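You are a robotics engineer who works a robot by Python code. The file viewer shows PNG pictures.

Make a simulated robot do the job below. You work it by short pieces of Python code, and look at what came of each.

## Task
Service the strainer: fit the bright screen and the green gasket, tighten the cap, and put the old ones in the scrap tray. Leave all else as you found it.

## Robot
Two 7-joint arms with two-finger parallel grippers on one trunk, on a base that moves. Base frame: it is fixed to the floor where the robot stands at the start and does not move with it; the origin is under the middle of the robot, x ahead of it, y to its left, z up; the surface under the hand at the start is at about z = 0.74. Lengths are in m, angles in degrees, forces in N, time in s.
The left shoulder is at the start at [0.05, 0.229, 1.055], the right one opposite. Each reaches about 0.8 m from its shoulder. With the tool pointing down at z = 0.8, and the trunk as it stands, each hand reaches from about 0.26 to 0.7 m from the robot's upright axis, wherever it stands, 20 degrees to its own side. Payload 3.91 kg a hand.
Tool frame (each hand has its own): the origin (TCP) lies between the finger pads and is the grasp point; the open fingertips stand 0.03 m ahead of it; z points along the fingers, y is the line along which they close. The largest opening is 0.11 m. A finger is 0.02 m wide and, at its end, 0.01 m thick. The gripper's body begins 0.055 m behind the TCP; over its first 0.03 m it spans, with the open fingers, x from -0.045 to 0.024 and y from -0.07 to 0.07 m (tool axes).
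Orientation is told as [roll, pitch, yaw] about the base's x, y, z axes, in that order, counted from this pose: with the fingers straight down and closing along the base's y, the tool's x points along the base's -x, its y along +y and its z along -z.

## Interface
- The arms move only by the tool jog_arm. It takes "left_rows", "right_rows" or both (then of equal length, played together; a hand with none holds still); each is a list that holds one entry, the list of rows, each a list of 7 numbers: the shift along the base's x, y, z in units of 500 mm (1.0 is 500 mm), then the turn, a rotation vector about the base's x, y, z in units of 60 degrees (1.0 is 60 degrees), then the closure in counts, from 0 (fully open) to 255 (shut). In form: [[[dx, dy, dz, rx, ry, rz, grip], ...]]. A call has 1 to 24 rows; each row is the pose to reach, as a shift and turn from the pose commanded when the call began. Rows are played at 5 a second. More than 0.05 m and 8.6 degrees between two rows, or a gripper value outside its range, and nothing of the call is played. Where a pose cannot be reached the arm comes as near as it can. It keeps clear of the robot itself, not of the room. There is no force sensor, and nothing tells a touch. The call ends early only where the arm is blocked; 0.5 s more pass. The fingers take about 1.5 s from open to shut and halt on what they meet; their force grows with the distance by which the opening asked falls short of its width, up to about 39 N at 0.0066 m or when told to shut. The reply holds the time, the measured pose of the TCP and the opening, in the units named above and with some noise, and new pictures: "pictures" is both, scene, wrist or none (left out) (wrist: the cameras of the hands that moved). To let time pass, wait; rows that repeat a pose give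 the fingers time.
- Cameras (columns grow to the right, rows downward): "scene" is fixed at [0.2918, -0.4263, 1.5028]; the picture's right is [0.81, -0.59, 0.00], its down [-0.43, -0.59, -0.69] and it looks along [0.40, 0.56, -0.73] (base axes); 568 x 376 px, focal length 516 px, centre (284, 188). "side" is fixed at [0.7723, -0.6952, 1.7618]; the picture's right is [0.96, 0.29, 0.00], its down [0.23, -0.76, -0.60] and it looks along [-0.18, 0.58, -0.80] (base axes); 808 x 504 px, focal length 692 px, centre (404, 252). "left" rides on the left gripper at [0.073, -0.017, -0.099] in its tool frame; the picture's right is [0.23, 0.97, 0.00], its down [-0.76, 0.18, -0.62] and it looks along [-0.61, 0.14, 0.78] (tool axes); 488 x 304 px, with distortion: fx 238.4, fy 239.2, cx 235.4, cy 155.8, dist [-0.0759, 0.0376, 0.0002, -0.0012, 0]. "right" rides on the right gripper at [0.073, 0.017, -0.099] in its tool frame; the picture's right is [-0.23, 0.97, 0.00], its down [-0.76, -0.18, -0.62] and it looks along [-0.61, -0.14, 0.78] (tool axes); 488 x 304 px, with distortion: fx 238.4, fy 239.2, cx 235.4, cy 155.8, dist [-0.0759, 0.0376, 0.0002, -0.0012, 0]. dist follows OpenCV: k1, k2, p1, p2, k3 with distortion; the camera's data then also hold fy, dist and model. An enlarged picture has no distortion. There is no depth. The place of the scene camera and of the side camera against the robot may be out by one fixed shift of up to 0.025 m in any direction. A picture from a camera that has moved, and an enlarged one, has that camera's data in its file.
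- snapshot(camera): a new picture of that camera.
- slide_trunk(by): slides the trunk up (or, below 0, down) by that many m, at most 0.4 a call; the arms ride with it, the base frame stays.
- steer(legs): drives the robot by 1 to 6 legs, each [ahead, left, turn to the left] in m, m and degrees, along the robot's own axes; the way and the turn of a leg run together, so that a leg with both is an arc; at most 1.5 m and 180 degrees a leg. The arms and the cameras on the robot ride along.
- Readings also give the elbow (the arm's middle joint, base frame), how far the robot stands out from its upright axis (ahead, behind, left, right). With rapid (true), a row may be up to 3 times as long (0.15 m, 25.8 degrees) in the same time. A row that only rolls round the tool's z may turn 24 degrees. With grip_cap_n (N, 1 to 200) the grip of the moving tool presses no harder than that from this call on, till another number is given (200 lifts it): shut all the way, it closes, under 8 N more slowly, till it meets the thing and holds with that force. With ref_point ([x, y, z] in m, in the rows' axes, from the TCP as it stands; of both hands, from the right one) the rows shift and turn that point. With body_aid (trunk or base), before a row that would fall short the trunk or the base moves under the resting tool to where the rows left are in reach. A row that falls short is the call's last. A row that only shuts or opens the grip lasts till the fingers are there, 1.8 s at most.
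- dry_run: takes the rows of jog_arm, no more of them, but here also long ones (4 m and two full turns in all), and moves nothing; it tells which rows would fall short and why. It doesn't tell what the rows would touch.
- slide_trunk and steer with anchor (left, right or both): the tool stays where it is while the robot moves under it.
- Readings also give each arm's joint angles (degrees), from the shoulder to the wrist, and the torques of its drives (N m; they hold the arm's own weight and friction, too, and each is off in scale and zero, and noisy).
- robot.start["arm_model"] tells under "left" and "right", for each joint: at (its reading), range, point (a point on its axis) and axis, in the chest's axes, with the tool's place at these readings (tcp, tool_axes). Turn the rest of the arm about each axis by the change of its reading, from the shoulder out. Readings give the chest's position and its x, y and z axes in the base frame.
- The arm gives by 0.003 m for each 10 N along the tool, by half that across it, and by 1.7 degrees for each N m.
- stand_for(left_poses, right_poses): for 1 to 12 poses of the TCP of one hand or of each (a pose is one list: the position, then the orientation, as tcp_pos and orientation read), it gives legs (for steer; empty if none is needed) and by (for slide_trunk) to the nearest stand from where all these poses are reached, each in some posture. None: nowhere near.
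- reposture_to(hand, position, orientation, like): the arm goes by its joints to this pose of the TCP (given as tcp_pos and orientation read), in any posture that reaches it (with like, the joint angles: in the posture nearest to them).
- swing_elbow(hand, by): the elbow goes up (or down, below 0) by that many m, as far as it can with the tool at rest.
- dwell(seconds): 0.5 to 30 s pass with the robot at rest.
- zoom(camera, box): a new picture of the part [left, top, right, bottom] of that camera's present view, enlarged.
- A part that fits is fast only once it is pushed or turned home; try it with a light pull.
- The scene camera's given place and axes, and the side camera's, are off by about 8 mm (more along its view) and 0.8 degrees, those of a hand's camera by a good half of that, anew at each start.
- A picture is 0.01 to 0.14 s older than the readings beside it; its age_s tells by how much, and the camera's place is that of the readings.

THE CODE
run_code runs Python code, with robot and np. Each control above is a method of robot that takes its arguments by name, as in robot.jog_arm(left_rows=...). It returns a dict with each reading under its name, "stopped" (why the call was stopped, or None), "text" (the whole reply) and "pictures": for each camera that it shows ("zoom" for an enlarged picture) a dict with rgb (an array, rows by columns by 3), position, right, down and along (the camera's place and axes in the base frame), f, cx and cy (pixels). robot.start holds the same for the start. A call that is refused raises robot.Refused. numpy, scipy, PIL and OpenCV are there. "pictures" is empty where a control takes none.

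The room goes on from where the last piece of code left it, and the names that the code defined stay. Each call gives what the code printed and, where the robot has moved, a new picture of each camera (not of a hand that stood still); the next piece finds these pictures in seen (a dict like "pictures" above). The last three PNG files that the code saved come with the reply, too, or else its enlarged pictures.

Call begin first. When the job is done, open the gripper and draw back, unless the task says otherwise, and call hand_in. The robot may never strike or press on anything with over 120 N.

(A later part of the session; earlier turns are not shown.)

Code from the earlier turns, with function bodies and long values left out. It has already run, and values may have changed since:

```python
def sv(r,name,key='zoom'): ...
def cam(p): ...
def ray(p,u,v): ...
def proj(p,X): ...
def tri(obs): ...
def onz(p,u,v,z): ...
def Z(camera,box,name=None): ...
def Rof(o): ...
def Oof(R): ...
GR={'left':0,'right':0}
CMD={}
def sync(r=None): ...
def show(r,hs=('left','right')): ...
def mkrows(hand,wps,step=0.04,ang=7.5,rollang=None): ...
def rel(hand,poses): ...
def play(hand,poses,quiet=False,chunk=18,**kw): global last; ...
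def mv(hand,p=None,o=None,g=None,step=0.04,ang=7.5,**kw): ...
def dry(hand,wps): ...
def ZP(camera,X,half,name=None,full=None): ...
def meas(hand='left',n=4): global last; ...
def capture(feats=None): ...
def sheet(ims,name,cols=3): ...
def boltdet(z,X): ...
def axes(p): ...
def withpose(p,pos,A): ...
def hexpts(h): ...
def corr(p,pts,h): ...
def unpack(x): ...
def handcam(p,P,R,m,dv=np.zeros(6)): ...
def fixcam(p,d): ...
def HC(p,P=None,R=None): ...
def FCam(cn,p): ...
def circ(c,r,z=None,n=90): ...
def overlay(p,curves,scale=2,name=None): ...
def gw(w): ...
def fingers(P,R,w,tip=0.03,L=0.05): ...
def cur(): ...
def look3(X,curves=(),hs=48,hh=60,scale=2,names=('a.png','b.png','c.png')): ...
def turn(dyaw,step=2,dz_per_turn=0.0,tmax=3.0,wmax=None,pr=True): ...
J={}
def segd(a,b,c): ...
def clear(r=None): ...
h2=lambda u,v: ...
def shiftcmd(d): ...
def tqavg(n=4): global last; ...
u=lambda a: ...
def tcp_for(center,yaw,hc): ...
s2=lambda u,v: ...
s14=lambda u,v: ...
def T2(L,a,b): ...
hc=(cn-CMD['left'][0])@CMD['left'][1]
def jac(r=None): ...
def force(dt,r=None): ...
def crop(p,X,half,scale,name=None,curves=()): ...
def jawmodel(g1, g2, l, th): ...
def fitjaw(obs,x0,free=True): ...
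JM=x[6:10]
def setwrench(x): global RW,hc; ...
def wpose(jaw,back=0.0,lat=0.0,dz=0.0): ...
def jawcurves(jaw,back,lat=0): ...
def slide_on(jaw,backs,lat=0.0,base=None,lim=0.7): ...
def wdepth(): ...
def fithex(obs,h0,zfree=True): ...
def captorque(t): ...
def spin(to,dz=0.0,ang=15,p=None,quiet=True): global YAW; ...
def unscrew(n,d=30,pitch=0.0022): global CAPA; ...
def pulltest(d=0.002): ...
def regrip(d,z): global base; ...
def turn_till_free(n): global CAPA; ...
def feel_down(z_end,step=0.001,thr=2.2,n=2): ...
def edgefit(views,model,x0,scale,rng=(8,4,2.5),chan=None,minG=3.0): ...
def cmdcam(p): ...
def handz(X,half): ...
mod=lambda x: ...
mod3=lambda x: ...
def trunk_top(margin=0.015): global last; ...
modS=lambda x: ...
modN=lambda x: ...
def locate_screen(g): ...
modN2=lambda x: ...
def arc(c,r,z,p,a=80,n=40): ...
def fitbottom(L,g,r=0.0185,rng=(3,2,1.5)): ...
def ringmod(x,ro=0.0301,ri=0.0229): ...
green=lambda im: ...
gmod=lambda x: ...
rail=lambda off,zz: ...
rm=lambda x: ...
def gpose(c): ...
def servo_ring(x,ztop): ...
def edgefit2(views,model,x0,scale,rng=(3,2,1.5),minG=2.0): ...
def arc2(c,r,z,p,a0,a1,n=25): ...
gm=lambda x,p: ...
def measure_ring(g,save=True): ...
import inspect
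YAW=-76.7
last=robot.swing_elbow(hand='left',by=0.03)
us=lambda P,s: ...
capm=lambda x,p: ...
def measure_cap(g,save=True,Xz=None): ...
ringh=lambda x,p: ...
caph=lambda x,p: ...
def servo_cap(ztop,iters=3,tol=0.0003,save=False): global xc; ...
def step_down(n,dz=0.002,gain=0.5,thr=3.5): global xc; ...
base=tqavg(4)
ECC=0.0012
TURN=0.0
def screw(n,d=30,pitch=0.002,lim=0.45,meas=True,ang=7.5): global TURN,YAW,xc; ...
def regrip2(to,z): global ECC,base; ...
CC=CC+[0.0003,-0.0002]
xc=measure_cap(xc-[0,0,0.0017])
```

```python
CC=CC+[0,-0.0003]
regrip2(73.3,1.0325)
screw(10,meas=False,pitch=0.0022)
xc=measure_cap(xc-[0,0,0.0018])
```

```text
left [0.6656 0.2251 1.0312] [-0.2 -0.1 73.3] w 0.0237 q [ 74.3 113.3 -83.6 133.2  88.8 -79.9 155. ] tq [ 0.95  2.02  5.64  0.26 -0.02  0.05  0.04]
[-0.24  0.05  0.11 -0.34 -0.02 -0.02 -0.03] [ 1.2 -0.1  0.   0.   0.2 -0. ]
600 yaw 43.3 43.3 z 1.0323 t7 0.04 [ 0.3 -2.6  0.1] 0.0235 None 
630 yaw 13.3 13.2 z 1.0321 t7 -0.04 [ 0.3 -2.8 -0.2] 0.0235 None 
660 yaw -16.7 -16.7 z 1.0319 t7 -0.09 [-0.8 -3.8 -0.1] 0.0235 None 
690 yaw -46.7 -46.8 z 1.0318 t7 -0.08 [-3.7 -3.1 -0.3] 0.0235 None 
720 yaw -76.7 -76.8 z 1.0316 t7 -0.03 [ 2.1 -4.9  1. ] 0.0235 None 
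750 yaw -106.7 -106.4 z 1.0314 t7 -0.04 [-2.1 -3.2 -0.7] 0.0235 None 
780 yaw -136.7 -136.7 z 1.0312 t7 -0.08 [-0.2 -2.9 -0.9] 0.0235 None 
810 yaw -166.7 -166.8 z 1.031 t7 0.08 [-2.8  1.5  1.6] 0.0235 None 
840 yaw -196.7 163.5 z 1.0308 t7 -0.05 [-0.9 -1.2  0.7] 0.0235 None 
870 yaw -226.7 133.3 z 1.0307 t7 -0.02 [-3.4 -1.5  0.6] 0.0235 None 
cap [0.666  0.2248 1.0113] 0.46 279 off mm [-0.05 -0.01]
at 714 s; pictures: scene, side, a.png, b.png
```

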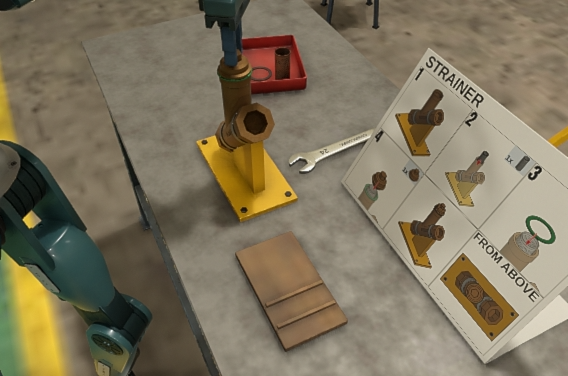

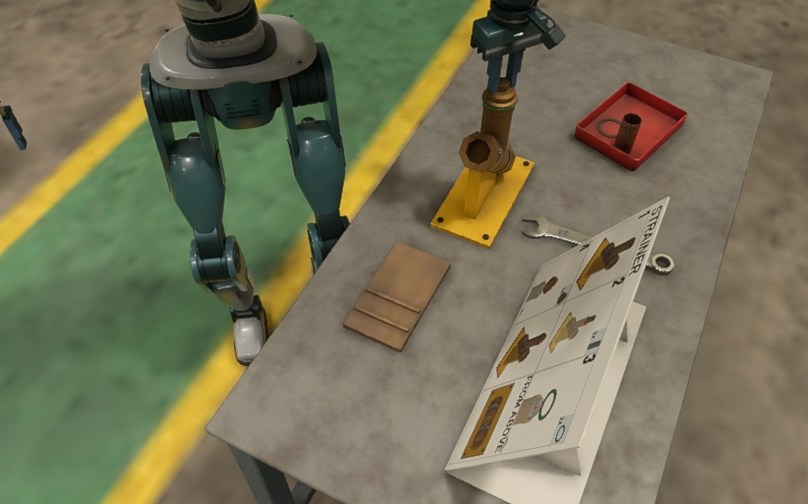

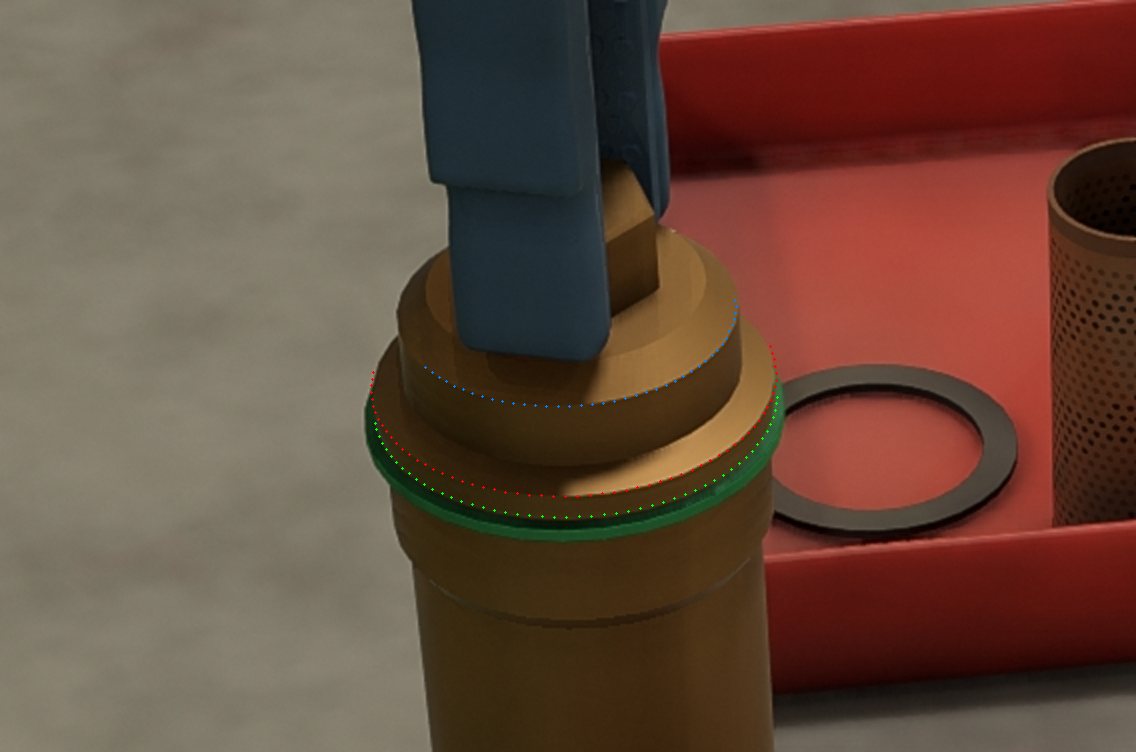

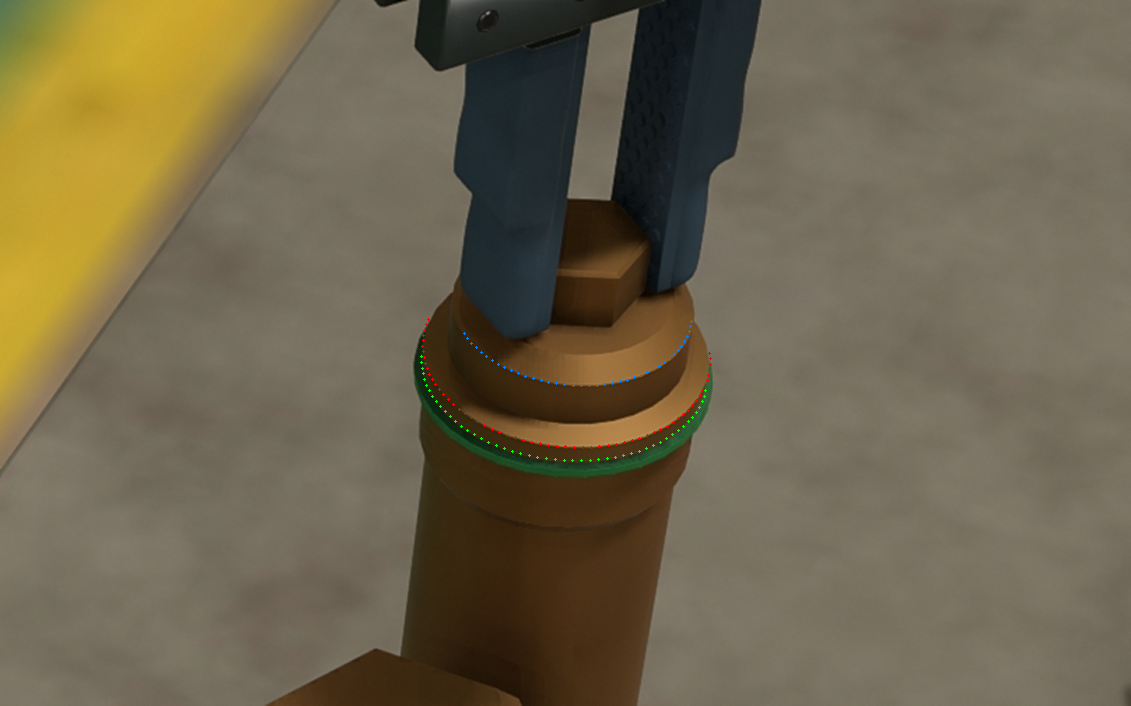

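```python
regrip2(73.3,1.0302)
screw(4,meas=False,pitch=0.0023,lim=0.25)
screw(16,d=10,meas=False,pitch=0.0023,lim=0.35,ang=5)
xc=measure_cap(xc-[0,0,0.001])
```

```text
left [0.6656 0.225  1.0274] [ 0.1 -0.1 73.2] w 0.0234 q [ 80.3 112.2 -92.1 132.6  85.2 -79.4 155.1] tq [ 1.48  1.53  4.82  1.31  0.29 -0.1   0.  ]
[-0.22  0.15 -0.47  0.59  0.28 -0.17 -0.05] [-2.   1.3  0.  -0.1 -0.1 -0. ]
900 yaw 43.3 43.1 z 1.03 t7 -0.07 [3.3 4.4 1.1] 0.0231 None 
930 yaw 13.3 13.1 z 1.0298 t7 -0.05 [4.1 2.5 0.7] 0.0231 None 
960 yaw -16.7 -16.8 z 1.0296 t7 -0.02 [2.9 2.2 0.7] 0.0231 None 
990 yaw -46.7 -46.7 z 1.0294 t7 -0.02 [ 6.7 -0.8  0.2] 0.0231 None 
1000 yaw -56.7 -56.8 z 1.0294 t7 -0.08 [ 3.3 -0.8  0.7] 0.0231 None 
1010 yaw -66.7 -66.6 z 1.0293 t7 -0.13 [ 5.  -2.2  0.5] 0.0231 None 
1020 yaw -76.7 -76.6 z 1.0292 t7 -0.21 [ 3.  -0.6  1.2] 0.0231 None 
1030 yaw -86.7 -86.4 z 1.0292 t7 -0.24 [ 2.2 -0.1  0.7] 0.0231 None 
1040 yaw -96.7 -96.2 z 1.0291 t7 -0.32 [-1.   1.   0.1] 0.0231 None 
1050 yaw -106.7 -106.1 z 1.0291 t7 -0.36 [-1.3 -0.6 -0.7] 0.0231 None 
check
cap [0.666  0.2249 1.0103] 0.42 253 off mm [-0.04  0.07]
at 737 s; pictures: scene, left, side, a.png, b.png
```

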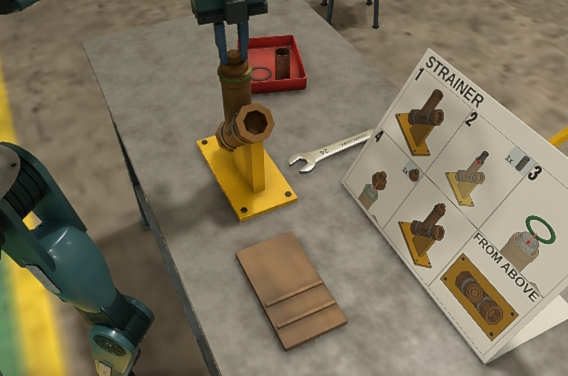

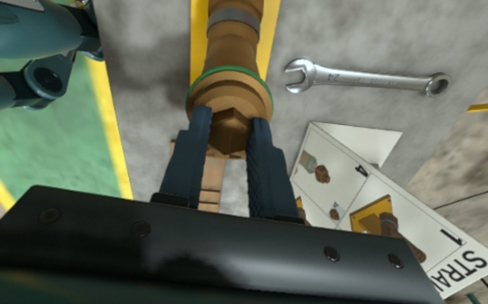

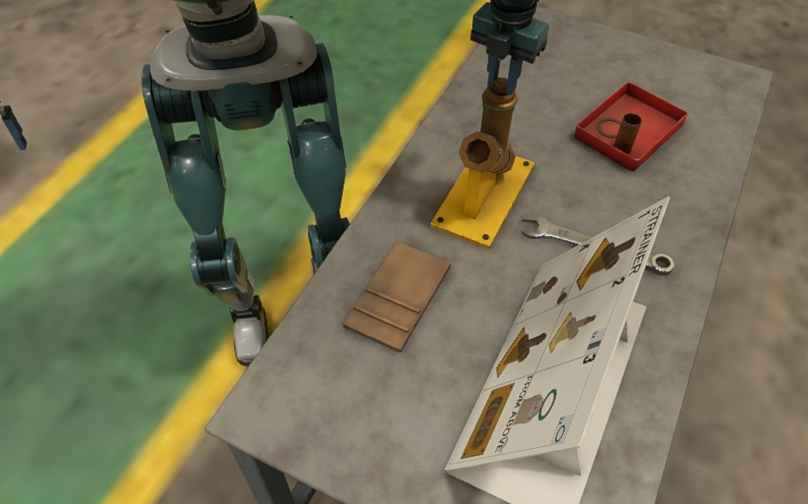

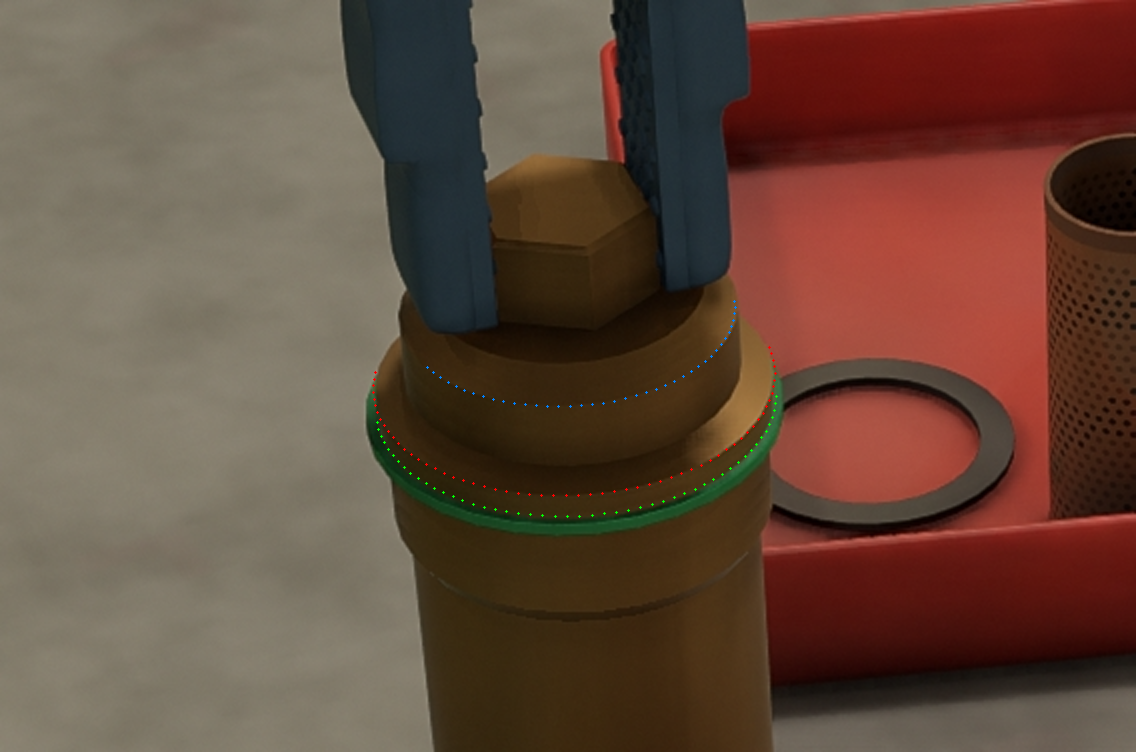

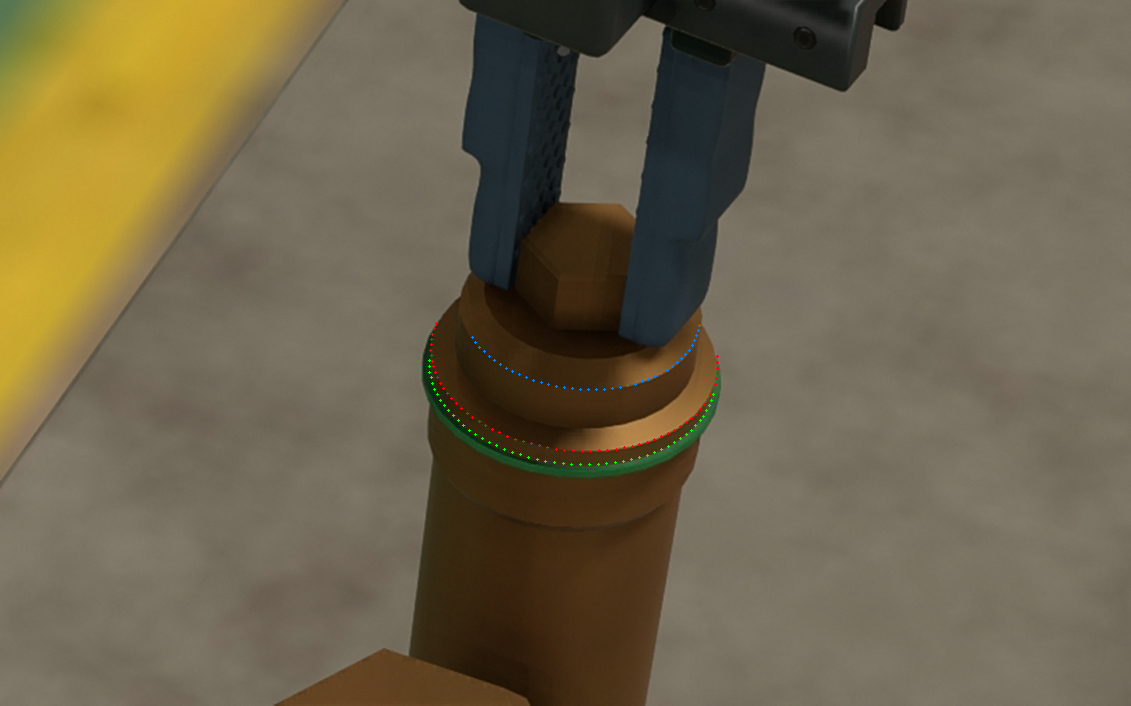

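```python
log=[]
for i in range(14):
    screw(1,d=5,meas=False,pitch=0.0023,lim=5,ang=2.5); t=tqavg(3)-base; log.append((TURN,last['left_orientation'][2],t[6],last['left_width'])); print('    ',t.round(2))
    if abs(t[6])>0.72 or last['left_width']>0.0246: break
xc=measure_cap(xc)
hz=handz([0.666,0.2248,1.008],45); overlay(hz,[hexpts([*CC,1.011,np.radians(YAW),0.0128])],2,'c.png')
```

```text
1055 yaw -111.7 -110.7 z 1.029 t7 -0.4 [-0.1  2.9  0.9] 0.0231 None 
     [ 0.66  0.21  0.39 -0.25 -0.13  0.48 -0.36]
1060 yaw -116.7 -115.4 z 1.029 t7 -0.62 [0.7 1.8 0.7] 0.0233 None 
     [ 1.12  0.08  0.41 -0.14 -0.16  0.61 -0.41]
1065 yaw -121.7 -120.2 z 1.029 t7 -0.62 [-1.3  4.5  1.6] 0.0239 None 
     [ 0.87  0.39  0.83  0.18 -0.18  0.73 -0.47]
1070 yaw -126.7 -125.6 z 1.0289 t7 -0.54 [2.6 2.3 1.2] 0.0247 None 
     [ 0.85  0.63  0.65 -0.67 -0.28  0.42 -0.41]
cap [0.6659 0.2249 1.0102] 0.4 245 off mm [-0.05  0.14]
at 748 s; pictures: scene, left, side, a.png, b.png, c.png
```

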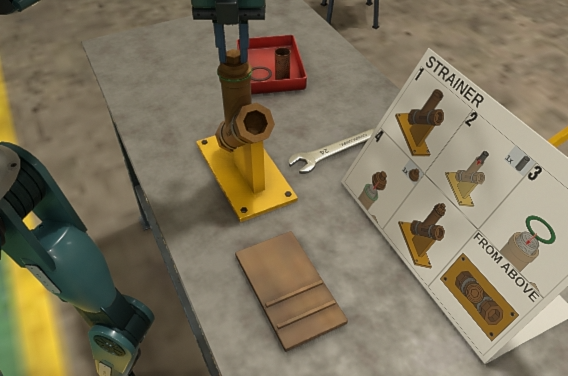

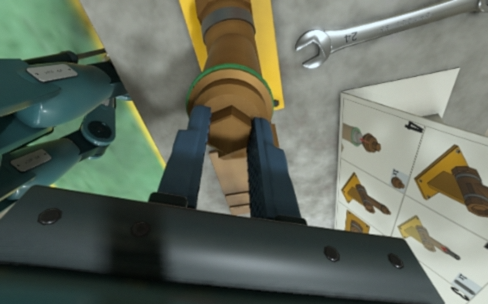

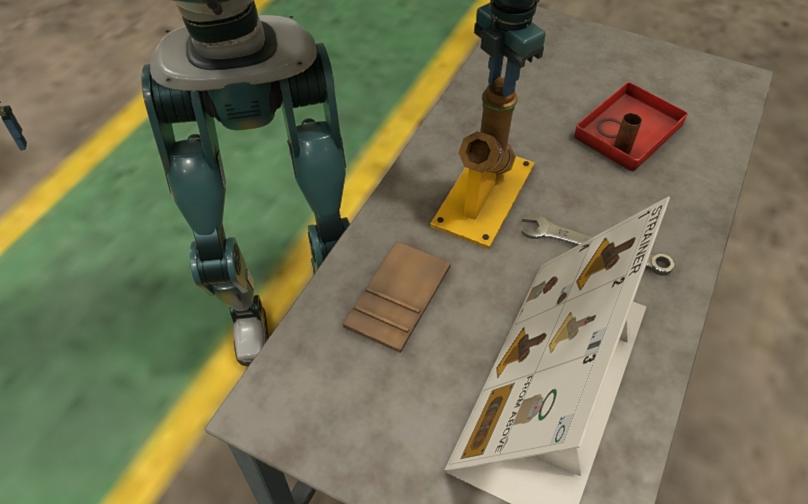

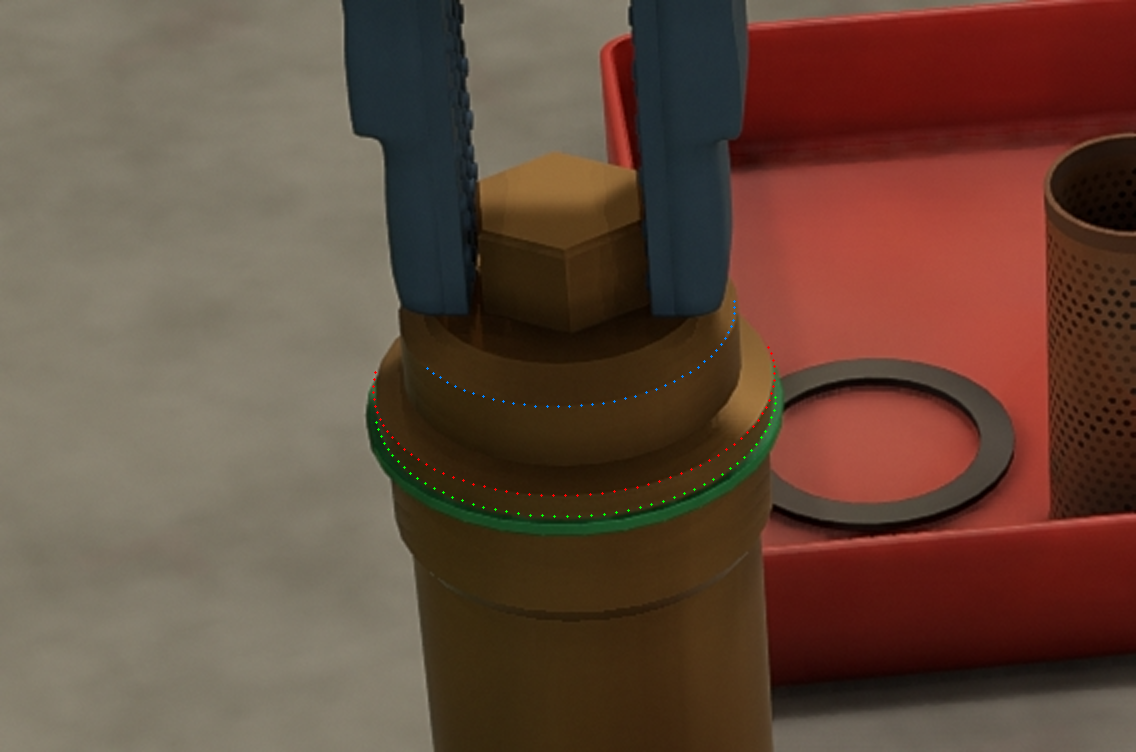

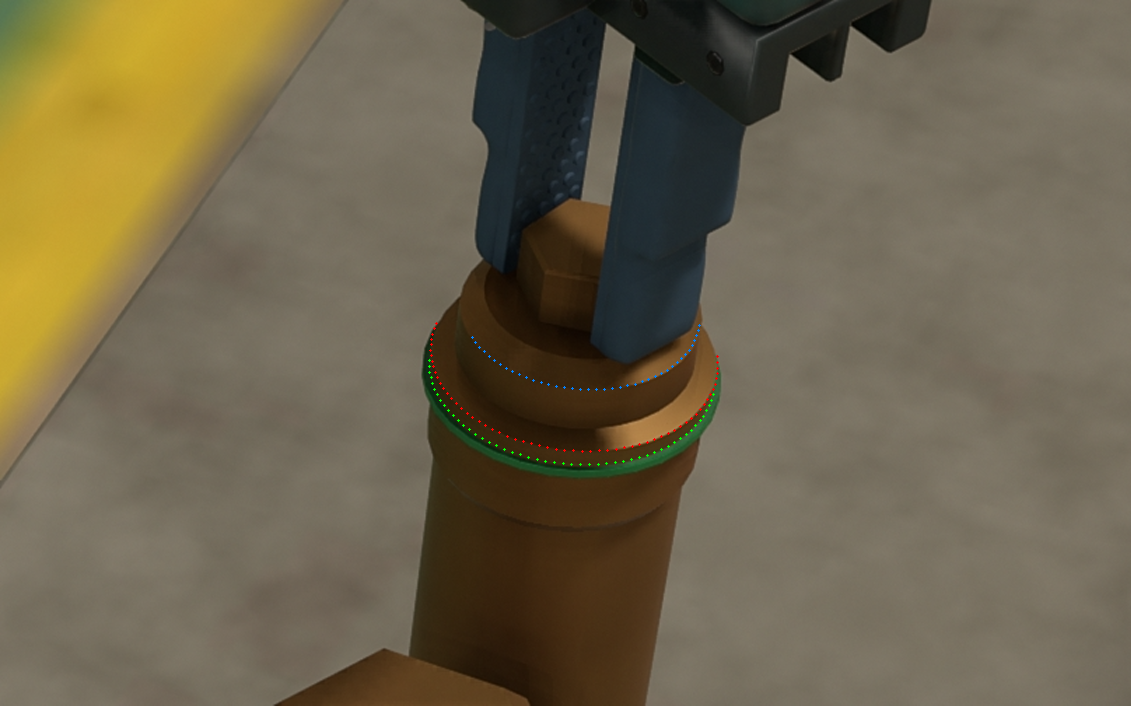

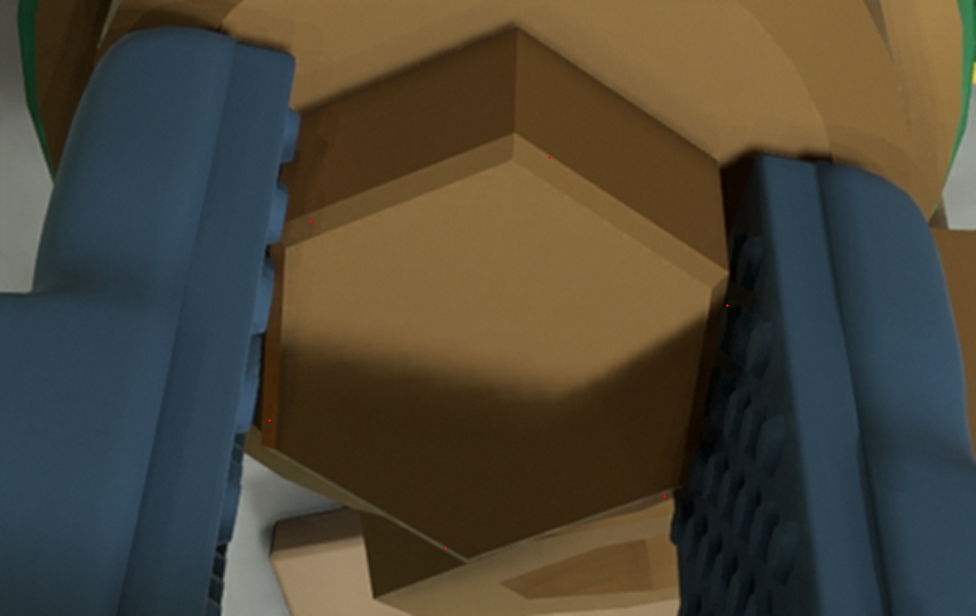

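```python
spin(-120.5,ang=3)
mv('left',g=gw(0.05),quiet=True)
mv('left',CMD['left'][0]+[0,0,0.03],step=0.015)
tqavg(1)
hp=np.array([0.666,0.2248,1.0102,np.radians(-120.0),0.0128])
L=look3([0.666,0.2248,1.0],[hexpts(hp)],hs=32,hh=42)
```

```text
left [0.6666 0.2262 1.0588] [   0.    -0.1 -120.7] w 0.0505 q [ 79.2 113.5 -84.9 133.1  89.9 -83.5 -39.7] tq [ 1.28  1.21  5.65  0.46  0.1  -0.08 -0.03]
at 751 s; pictures: scene, left, side, a.png, b.png, c.png
```

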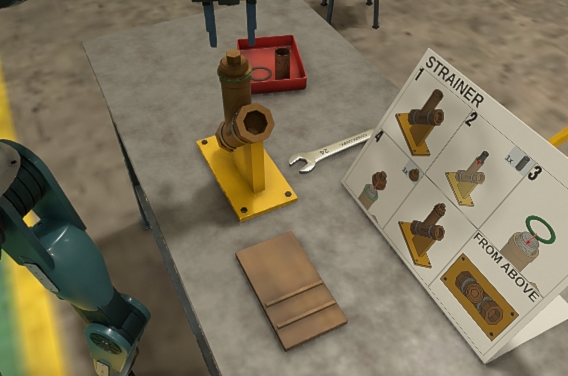

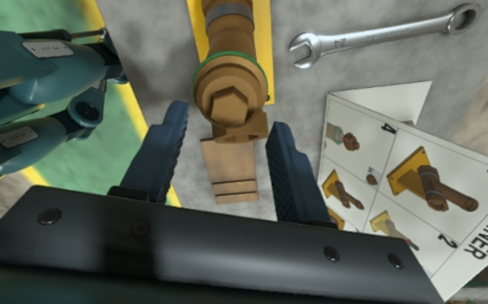

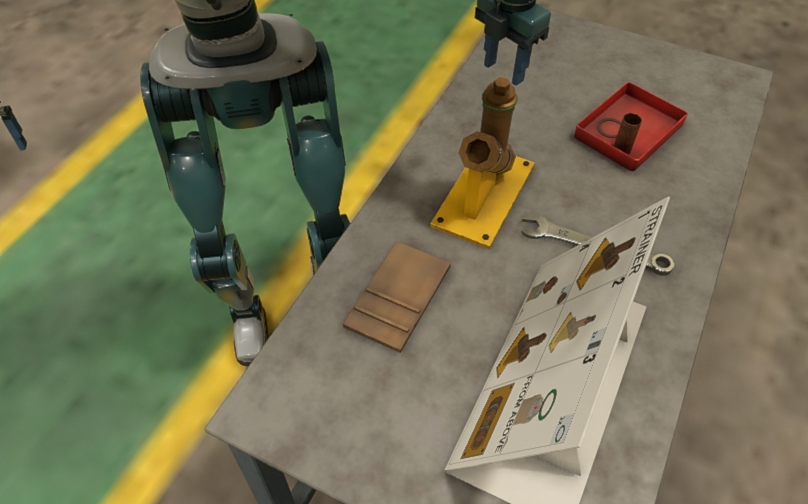

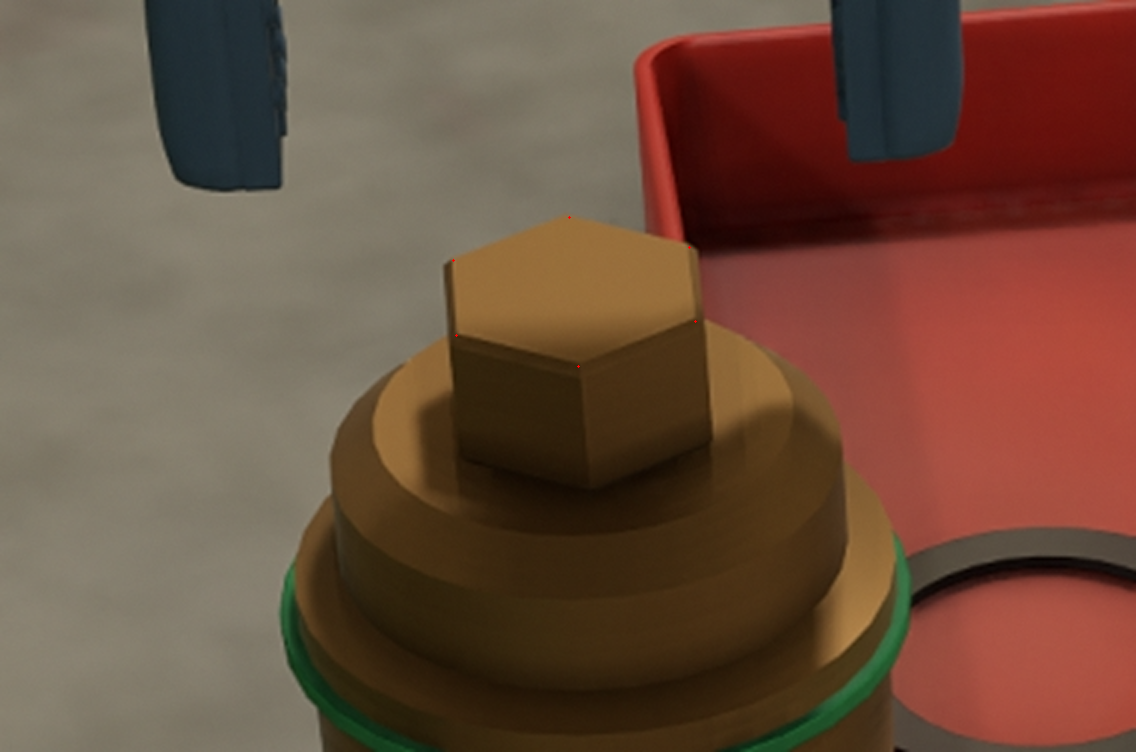

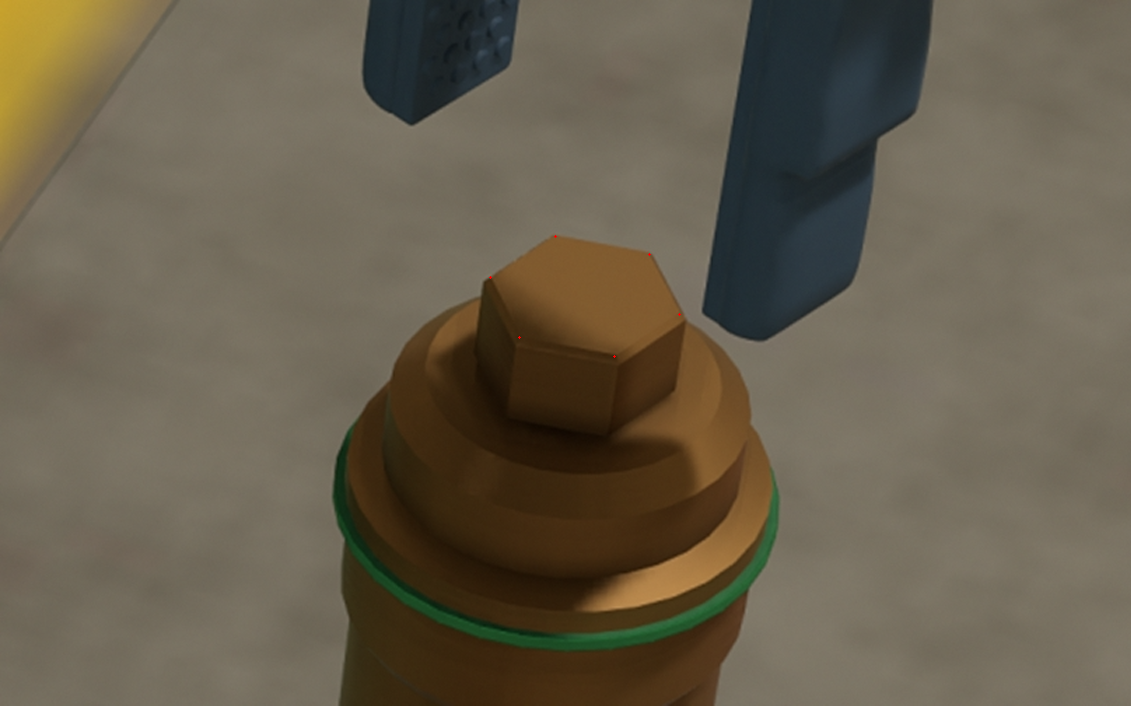

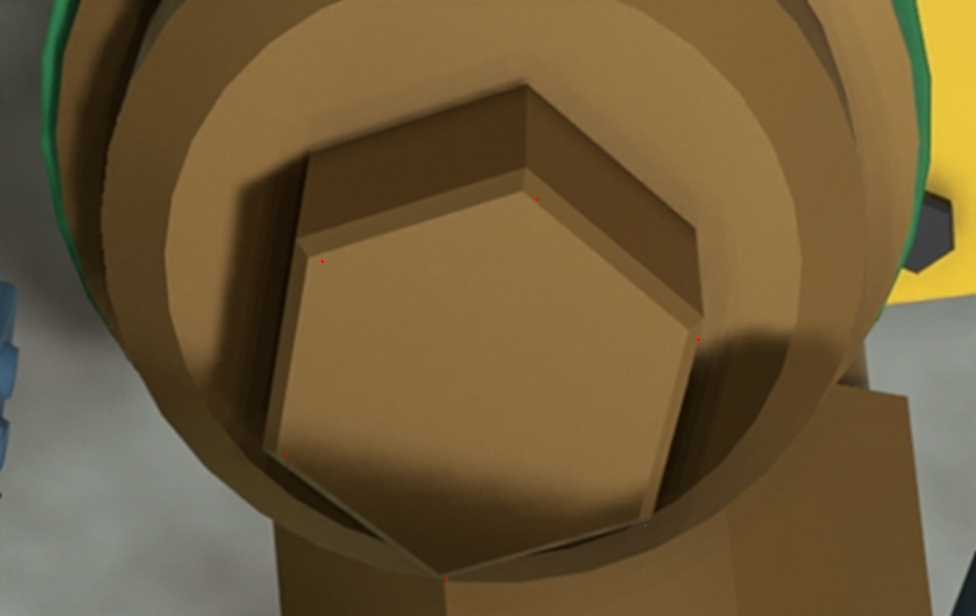

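```python
def hexedges(x,p=None):
    H=hexpts([x[0],x[1],x[2],np.radians(x[3]),0.0128]); return [H[i]+np.linspace(0.15,0.85,12)[:,None]*(H[(i+1)%6]-H[i]) for i in range(6)]
print(edgefit2([L['scene'],L['side']],hexedges,[0.666,0.2248,1.0102,60],[1e-3,1e-3,1e-3,1],rng=(2,1.5)))
ph=[(309,258),(524,191),(688,329),(640,518),(437,574),(277,449)]
_=fithex([(L['left'],us(ph,2))],hp)
print(J, hc, RW, JM)
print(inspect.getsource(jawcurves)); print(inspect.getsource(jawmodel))
mv('left',[0.70,0.22,1.12],step=0.03,quiet=True)
spin(-6.5,ang=15,p=[0.80,0.20,1.12])
mv('left',[0.87,0.19,1.10],g=gw(0.045))
last=robot.slide_trunk(by=-0.055,anchor='left'); clear(); print(last['trunk travel left (down, up)'])
mv('left',[0.89,0.175,0.95]); clear()
```

```text
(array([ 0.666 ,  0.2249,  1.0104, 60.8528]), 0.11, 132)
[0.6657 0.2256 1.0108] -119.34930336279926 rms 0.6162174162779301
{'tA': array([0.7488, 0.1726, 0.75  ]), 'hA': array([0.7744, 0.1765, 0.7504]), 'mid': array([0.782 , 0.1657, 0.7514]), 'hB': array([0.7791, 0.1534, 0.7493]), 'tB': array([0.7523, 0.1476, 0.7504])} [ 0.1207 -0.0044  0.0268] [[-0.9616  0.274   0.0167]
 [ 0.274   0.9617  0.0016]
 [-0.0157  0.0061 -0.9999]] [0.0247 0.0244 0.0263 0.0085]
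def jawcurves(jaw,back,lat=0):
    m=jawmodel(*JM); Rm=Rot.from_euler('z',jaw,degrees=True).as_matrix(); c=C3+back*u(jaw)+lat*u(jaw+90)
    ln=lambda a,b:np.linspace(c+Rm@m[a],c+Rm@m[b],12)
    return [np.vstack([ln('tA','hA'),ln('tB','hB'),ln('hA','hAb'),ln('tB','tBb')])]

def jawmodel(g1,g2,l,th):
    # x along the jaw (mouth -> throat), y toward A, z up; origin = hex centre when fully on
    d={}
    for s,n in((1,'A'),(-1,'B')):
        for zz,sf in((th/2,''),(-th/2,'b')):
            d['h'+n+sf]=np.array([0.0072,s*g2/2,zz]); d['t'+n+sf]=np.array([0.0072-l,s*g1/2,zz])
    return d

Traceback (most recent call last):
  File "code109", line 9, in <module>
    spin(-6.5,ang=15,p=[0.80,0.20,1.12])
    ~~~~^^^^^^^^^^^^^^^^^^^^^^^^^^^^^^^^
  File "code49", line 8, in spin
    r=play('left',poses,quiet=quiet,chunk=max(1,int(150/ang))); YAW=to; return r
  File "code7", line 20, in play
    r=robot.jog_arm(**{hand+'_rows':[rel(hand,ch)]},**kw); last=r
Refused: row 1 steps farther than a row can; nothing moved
at 752 s; pictures: scene, left, side
```

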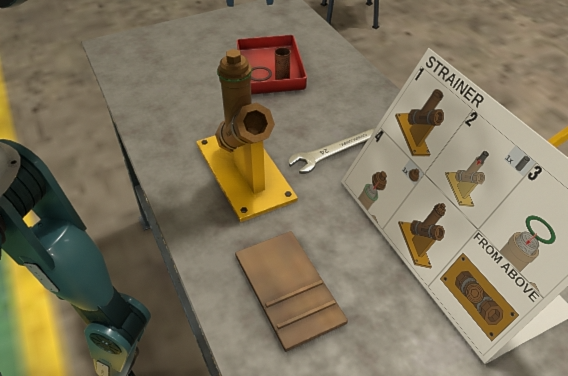

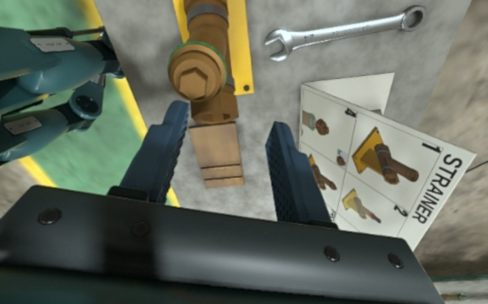

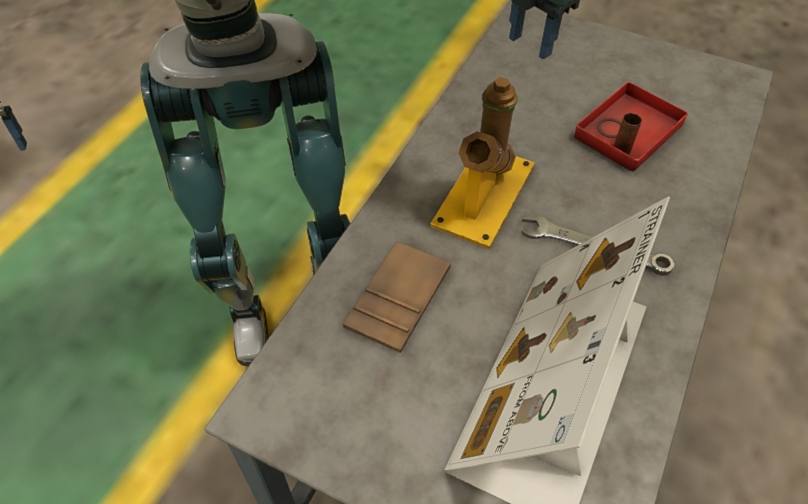

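```python
print(CMD['left'][0],Oof(CMD['left'][1]),YAW,last['left_tcp_pos'])
HA=60.8
spin(-6.5,ang=15)
mv('left',[0.80,0.20,1.12],quiet=True)
mv('left',[0.87,0.19,1.10],g=gw(0.045))
last=robot.slide_trunk(by=-0.055,anchor='left'); clear(); print(last['trunk travel left (down, up)'])
mv('left',[0.89,0.175,0.95]); clear()
```

```text
[0.7  0.22 1.12] [   0.     0.  -120.5] -120.5 [0.7012, 0.22, 1.1197]
left [0.8694 0.1896 1.0972] [ 0.   0.5 -6.6] w 0.0446 q [ 76.3  89.9 -71.   82.   89.6 -95.5  46.6] tq [7.69 3.29 6.51 0.73 0.03 0.09 0.09]
shoulder [0.3947 0.2852 1.2077] elbow [0.6777 0.4093 1.2133] d upper 0.268 d fore 0.272
[-0.425, 0.078]
left [0.8901 0.1728 0.9465] [ 0.   0.3 -6.5] w 0.0446 q [ 65.3  83.6 -75.3  73.1  90.5 -80.1  43.7] tq [9.66 5.36 6.23 0.72 0.03 0.05 0.04]
shoulder [0.3948 0.2853 1.2077] elbow [0.6862 0.3896 1.1881] d upper 0.243 d fore 0.21
at 759 s; pictures: scene, right, left, side
```

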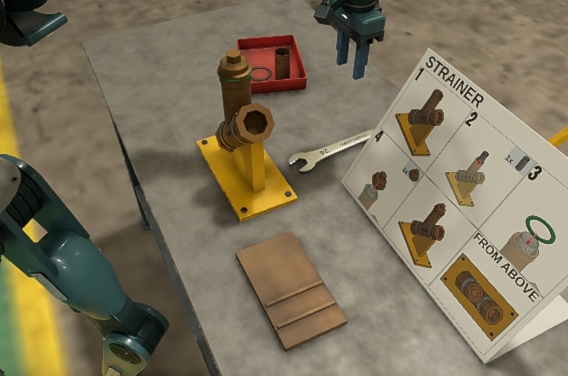

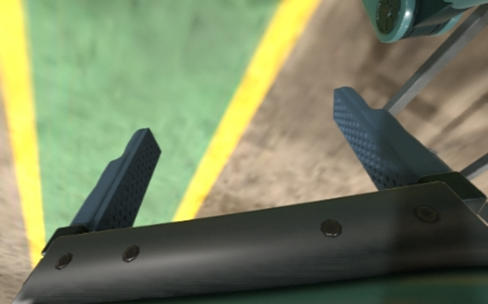

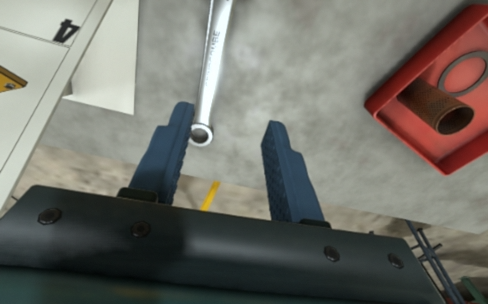

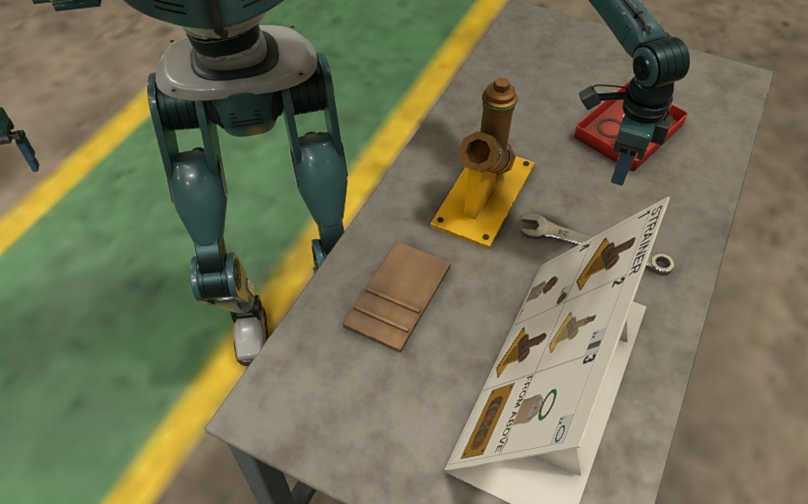

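```python
mv('left',[0.890,0.165,0.90],step=0.02); 
off=np.array(last['left_tcp_pos'])-CMD['left'][0]; print(off); shiftcmd(off*0.8)
mv('left',[0.890,0.153,0.83],step=0.02); clear()
print(np.array(last['left_tcp_pos'])-CMD['left'][0])
h=HC(robot.snapshot(camera='left')['pictures']['left'])
cs=fingers(np.array([0.890,0.1522,0.7708]),Rof([0,0,-6.5]),0.045,L=0.005)+fingers(np.array([0.890,0.1522,0.7708]),Rof([0,0,-6.5]),0.0244,L=0.005)
L=look3([0.89,0.152,0.745],cs,hs=90,hh=100)
```

```text
left [0.8879 0.1647 0.899 ] [ 0.   0.3 -6.6] w 0.0446 q [ 60.5  79.8 -77.   69.7  91.  -73.4  43.7] tq [9.36 6.22 5.86 0.9  0.09 0.09 0.07]
[-0.0021 -0.0003 -0.001 ]
left [0.8923 0.1533 0.8281] [ 0.   0.3 -6.6] w 0.0446 q [ 59.7  72.6 -85.6  60.5  94.9 -64.5  40.9] tq [10.83  6.01  5.19  0.05  0.03  0.06  0.01]
shoulder [0.3944 0.2846 1.2029] elbow [0.6953 0.3385 1.1474] d upper 0.187 d fore 0.15
[ 0.0023  0.0003 -0.0019]
at 761 s; pictures: scene, left, side, a.png, b.png, c.png
```

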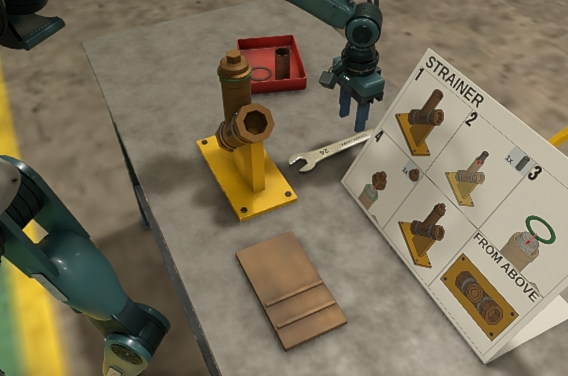

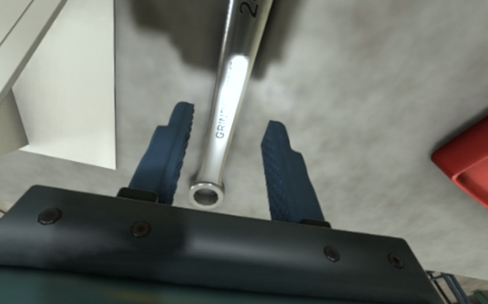

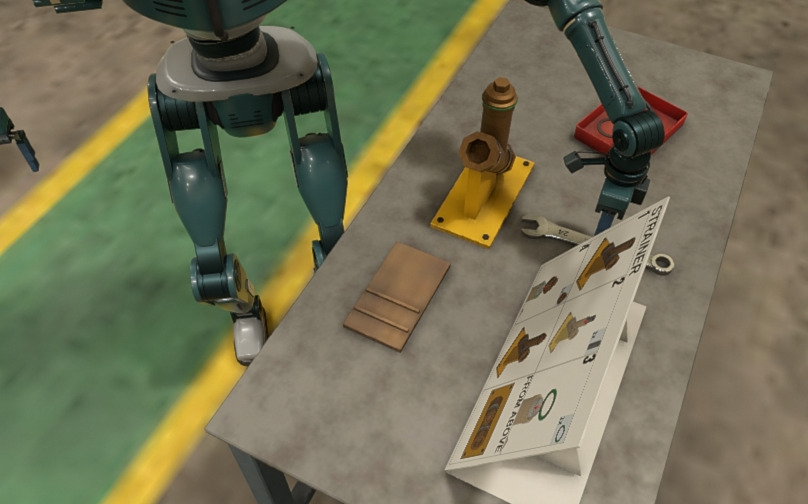

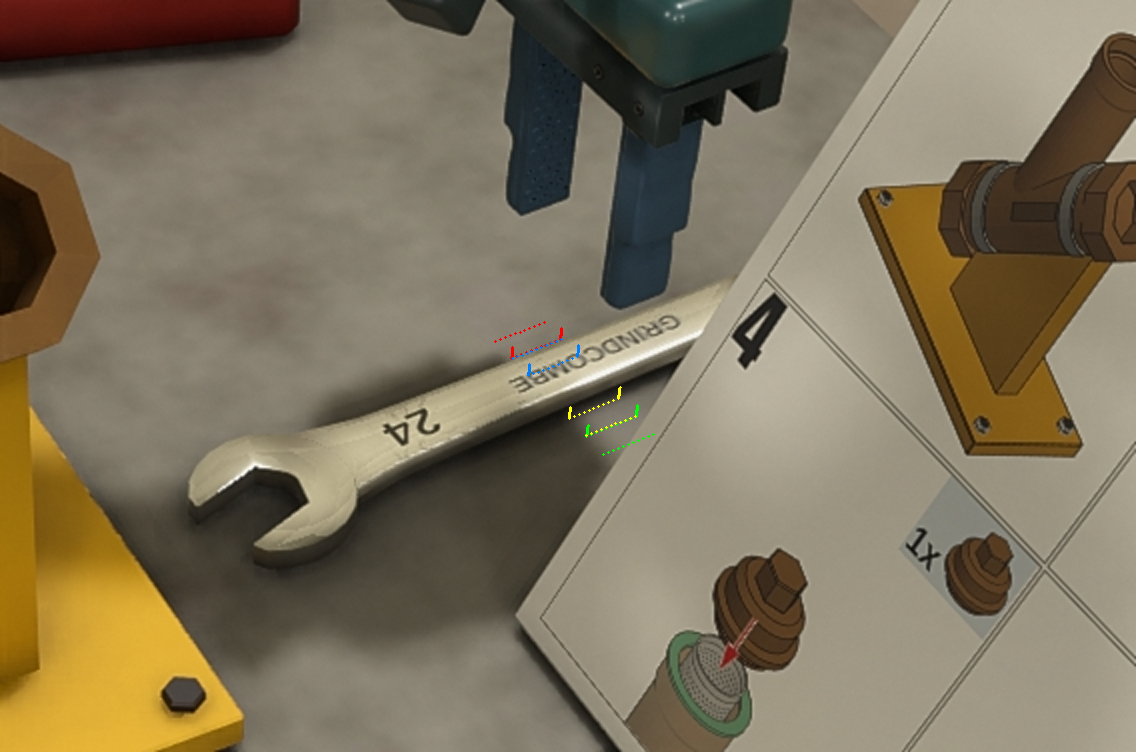

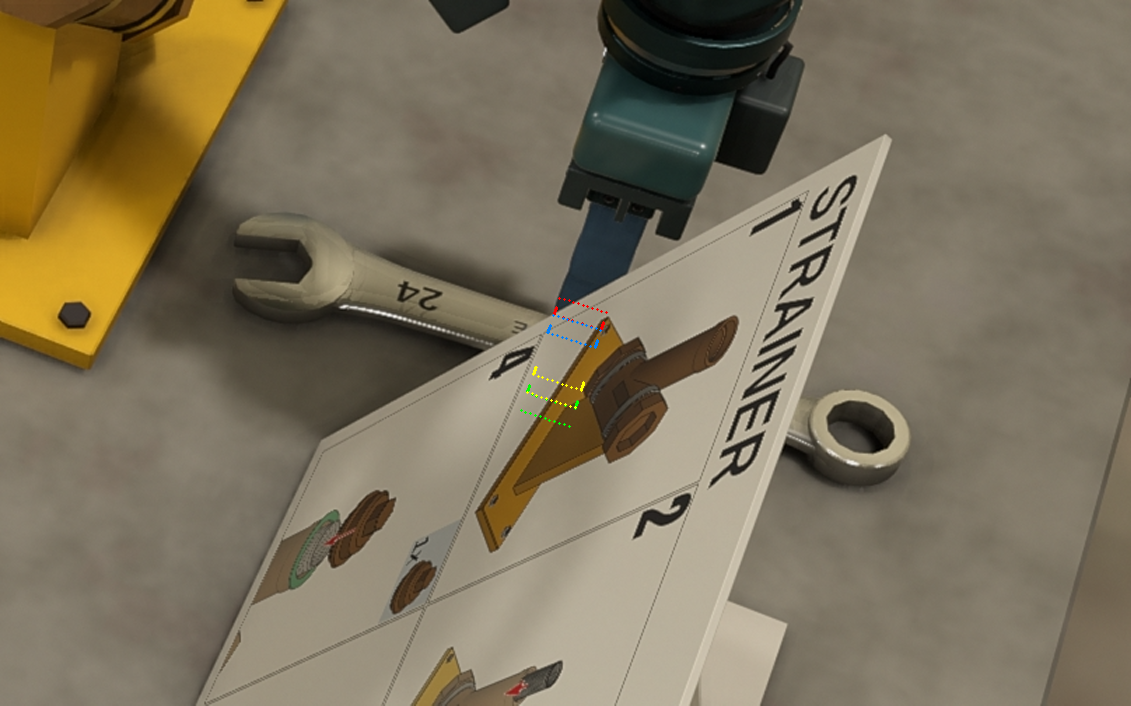

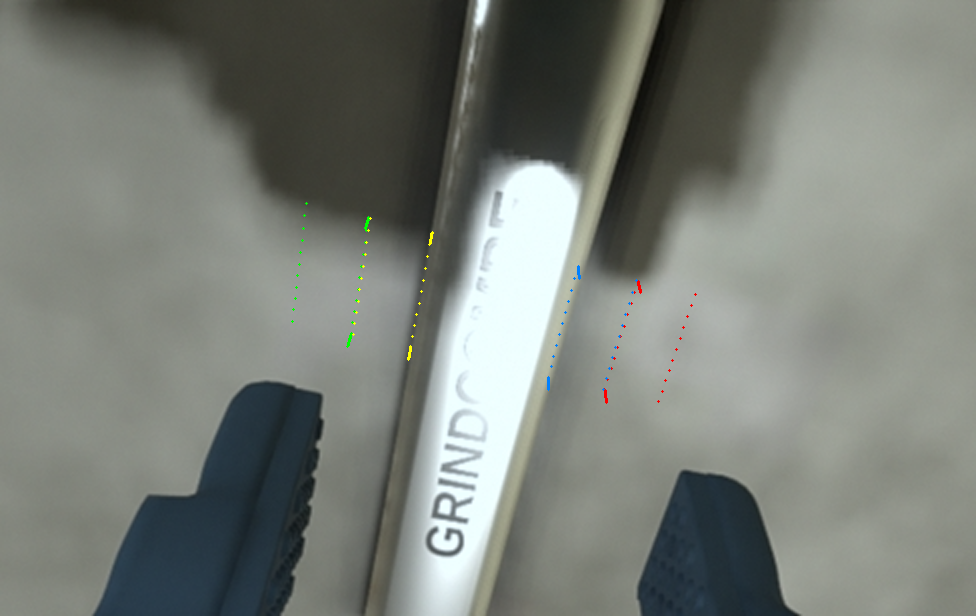

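```python
shiftcmd([0.0012,0,-0.0012])
mv('left',[0.890,0.1525,0.80],step=0.015); clear()
mv('left',[0.890,0.1525,0.778],step=0.008); clear()
print(np.array(last['left_tcp_pos'])-CMD['left'][0])
zt=feel_down(0.769,step=0.001,thr=2.5); print(zt,last['left_tcp_pos'])
```

```text
left [0.8889 0.1524 0.8   ] [ 0.   0.3 -6.6] w 0.0446 q [ 56.3  69.5 -85.6  56.6  96.  -61.2  39.6] tq [12.24  6.62  4.62 -0.31  0.03  0.03 -0.01]
shoulder [0.3944 0.2846 1.2028] elbow [0.6916 0.3285 1.1343] d upper 0.171 d fore 0.133
left [0.89   0.152  0.7782] [ 0.   0.3 -6.6] w 0.0446 q [ 53.9  66.5 -85.2  52.1  97.2 -59.1  37.5] tq [11.73  6.69  4.66  0.01 -0.01  0.06  0.08]
shoulder [0.3944 0.2846 1.2028] elbow [0.6916 0.3168 1.1199] d upper 0.153 d fore 0.121
[ 0.     -0.0005  0.0002]
0.777 [ 0.8 -0.6 -0.2]
0.776 [ 1.5 -1.1 -1.1]
0.775 [ 1.5 -0.6 -1. ]
0.774 [ 0.2 -0.2 -0.5]
0.773 [ 0.9 -0.6  0.1]
0.772 [ 1.  -0.9 -1.3]
0.771 [ 1.2 -0.4 -0.9]
0.77 [-0.5  0.8 -0.4]
0.769 [-4.2  2.5 -1.7]
None [0.8888, 0.1528, 0.7708]
at 778 s; pictures: scene, left, side
```

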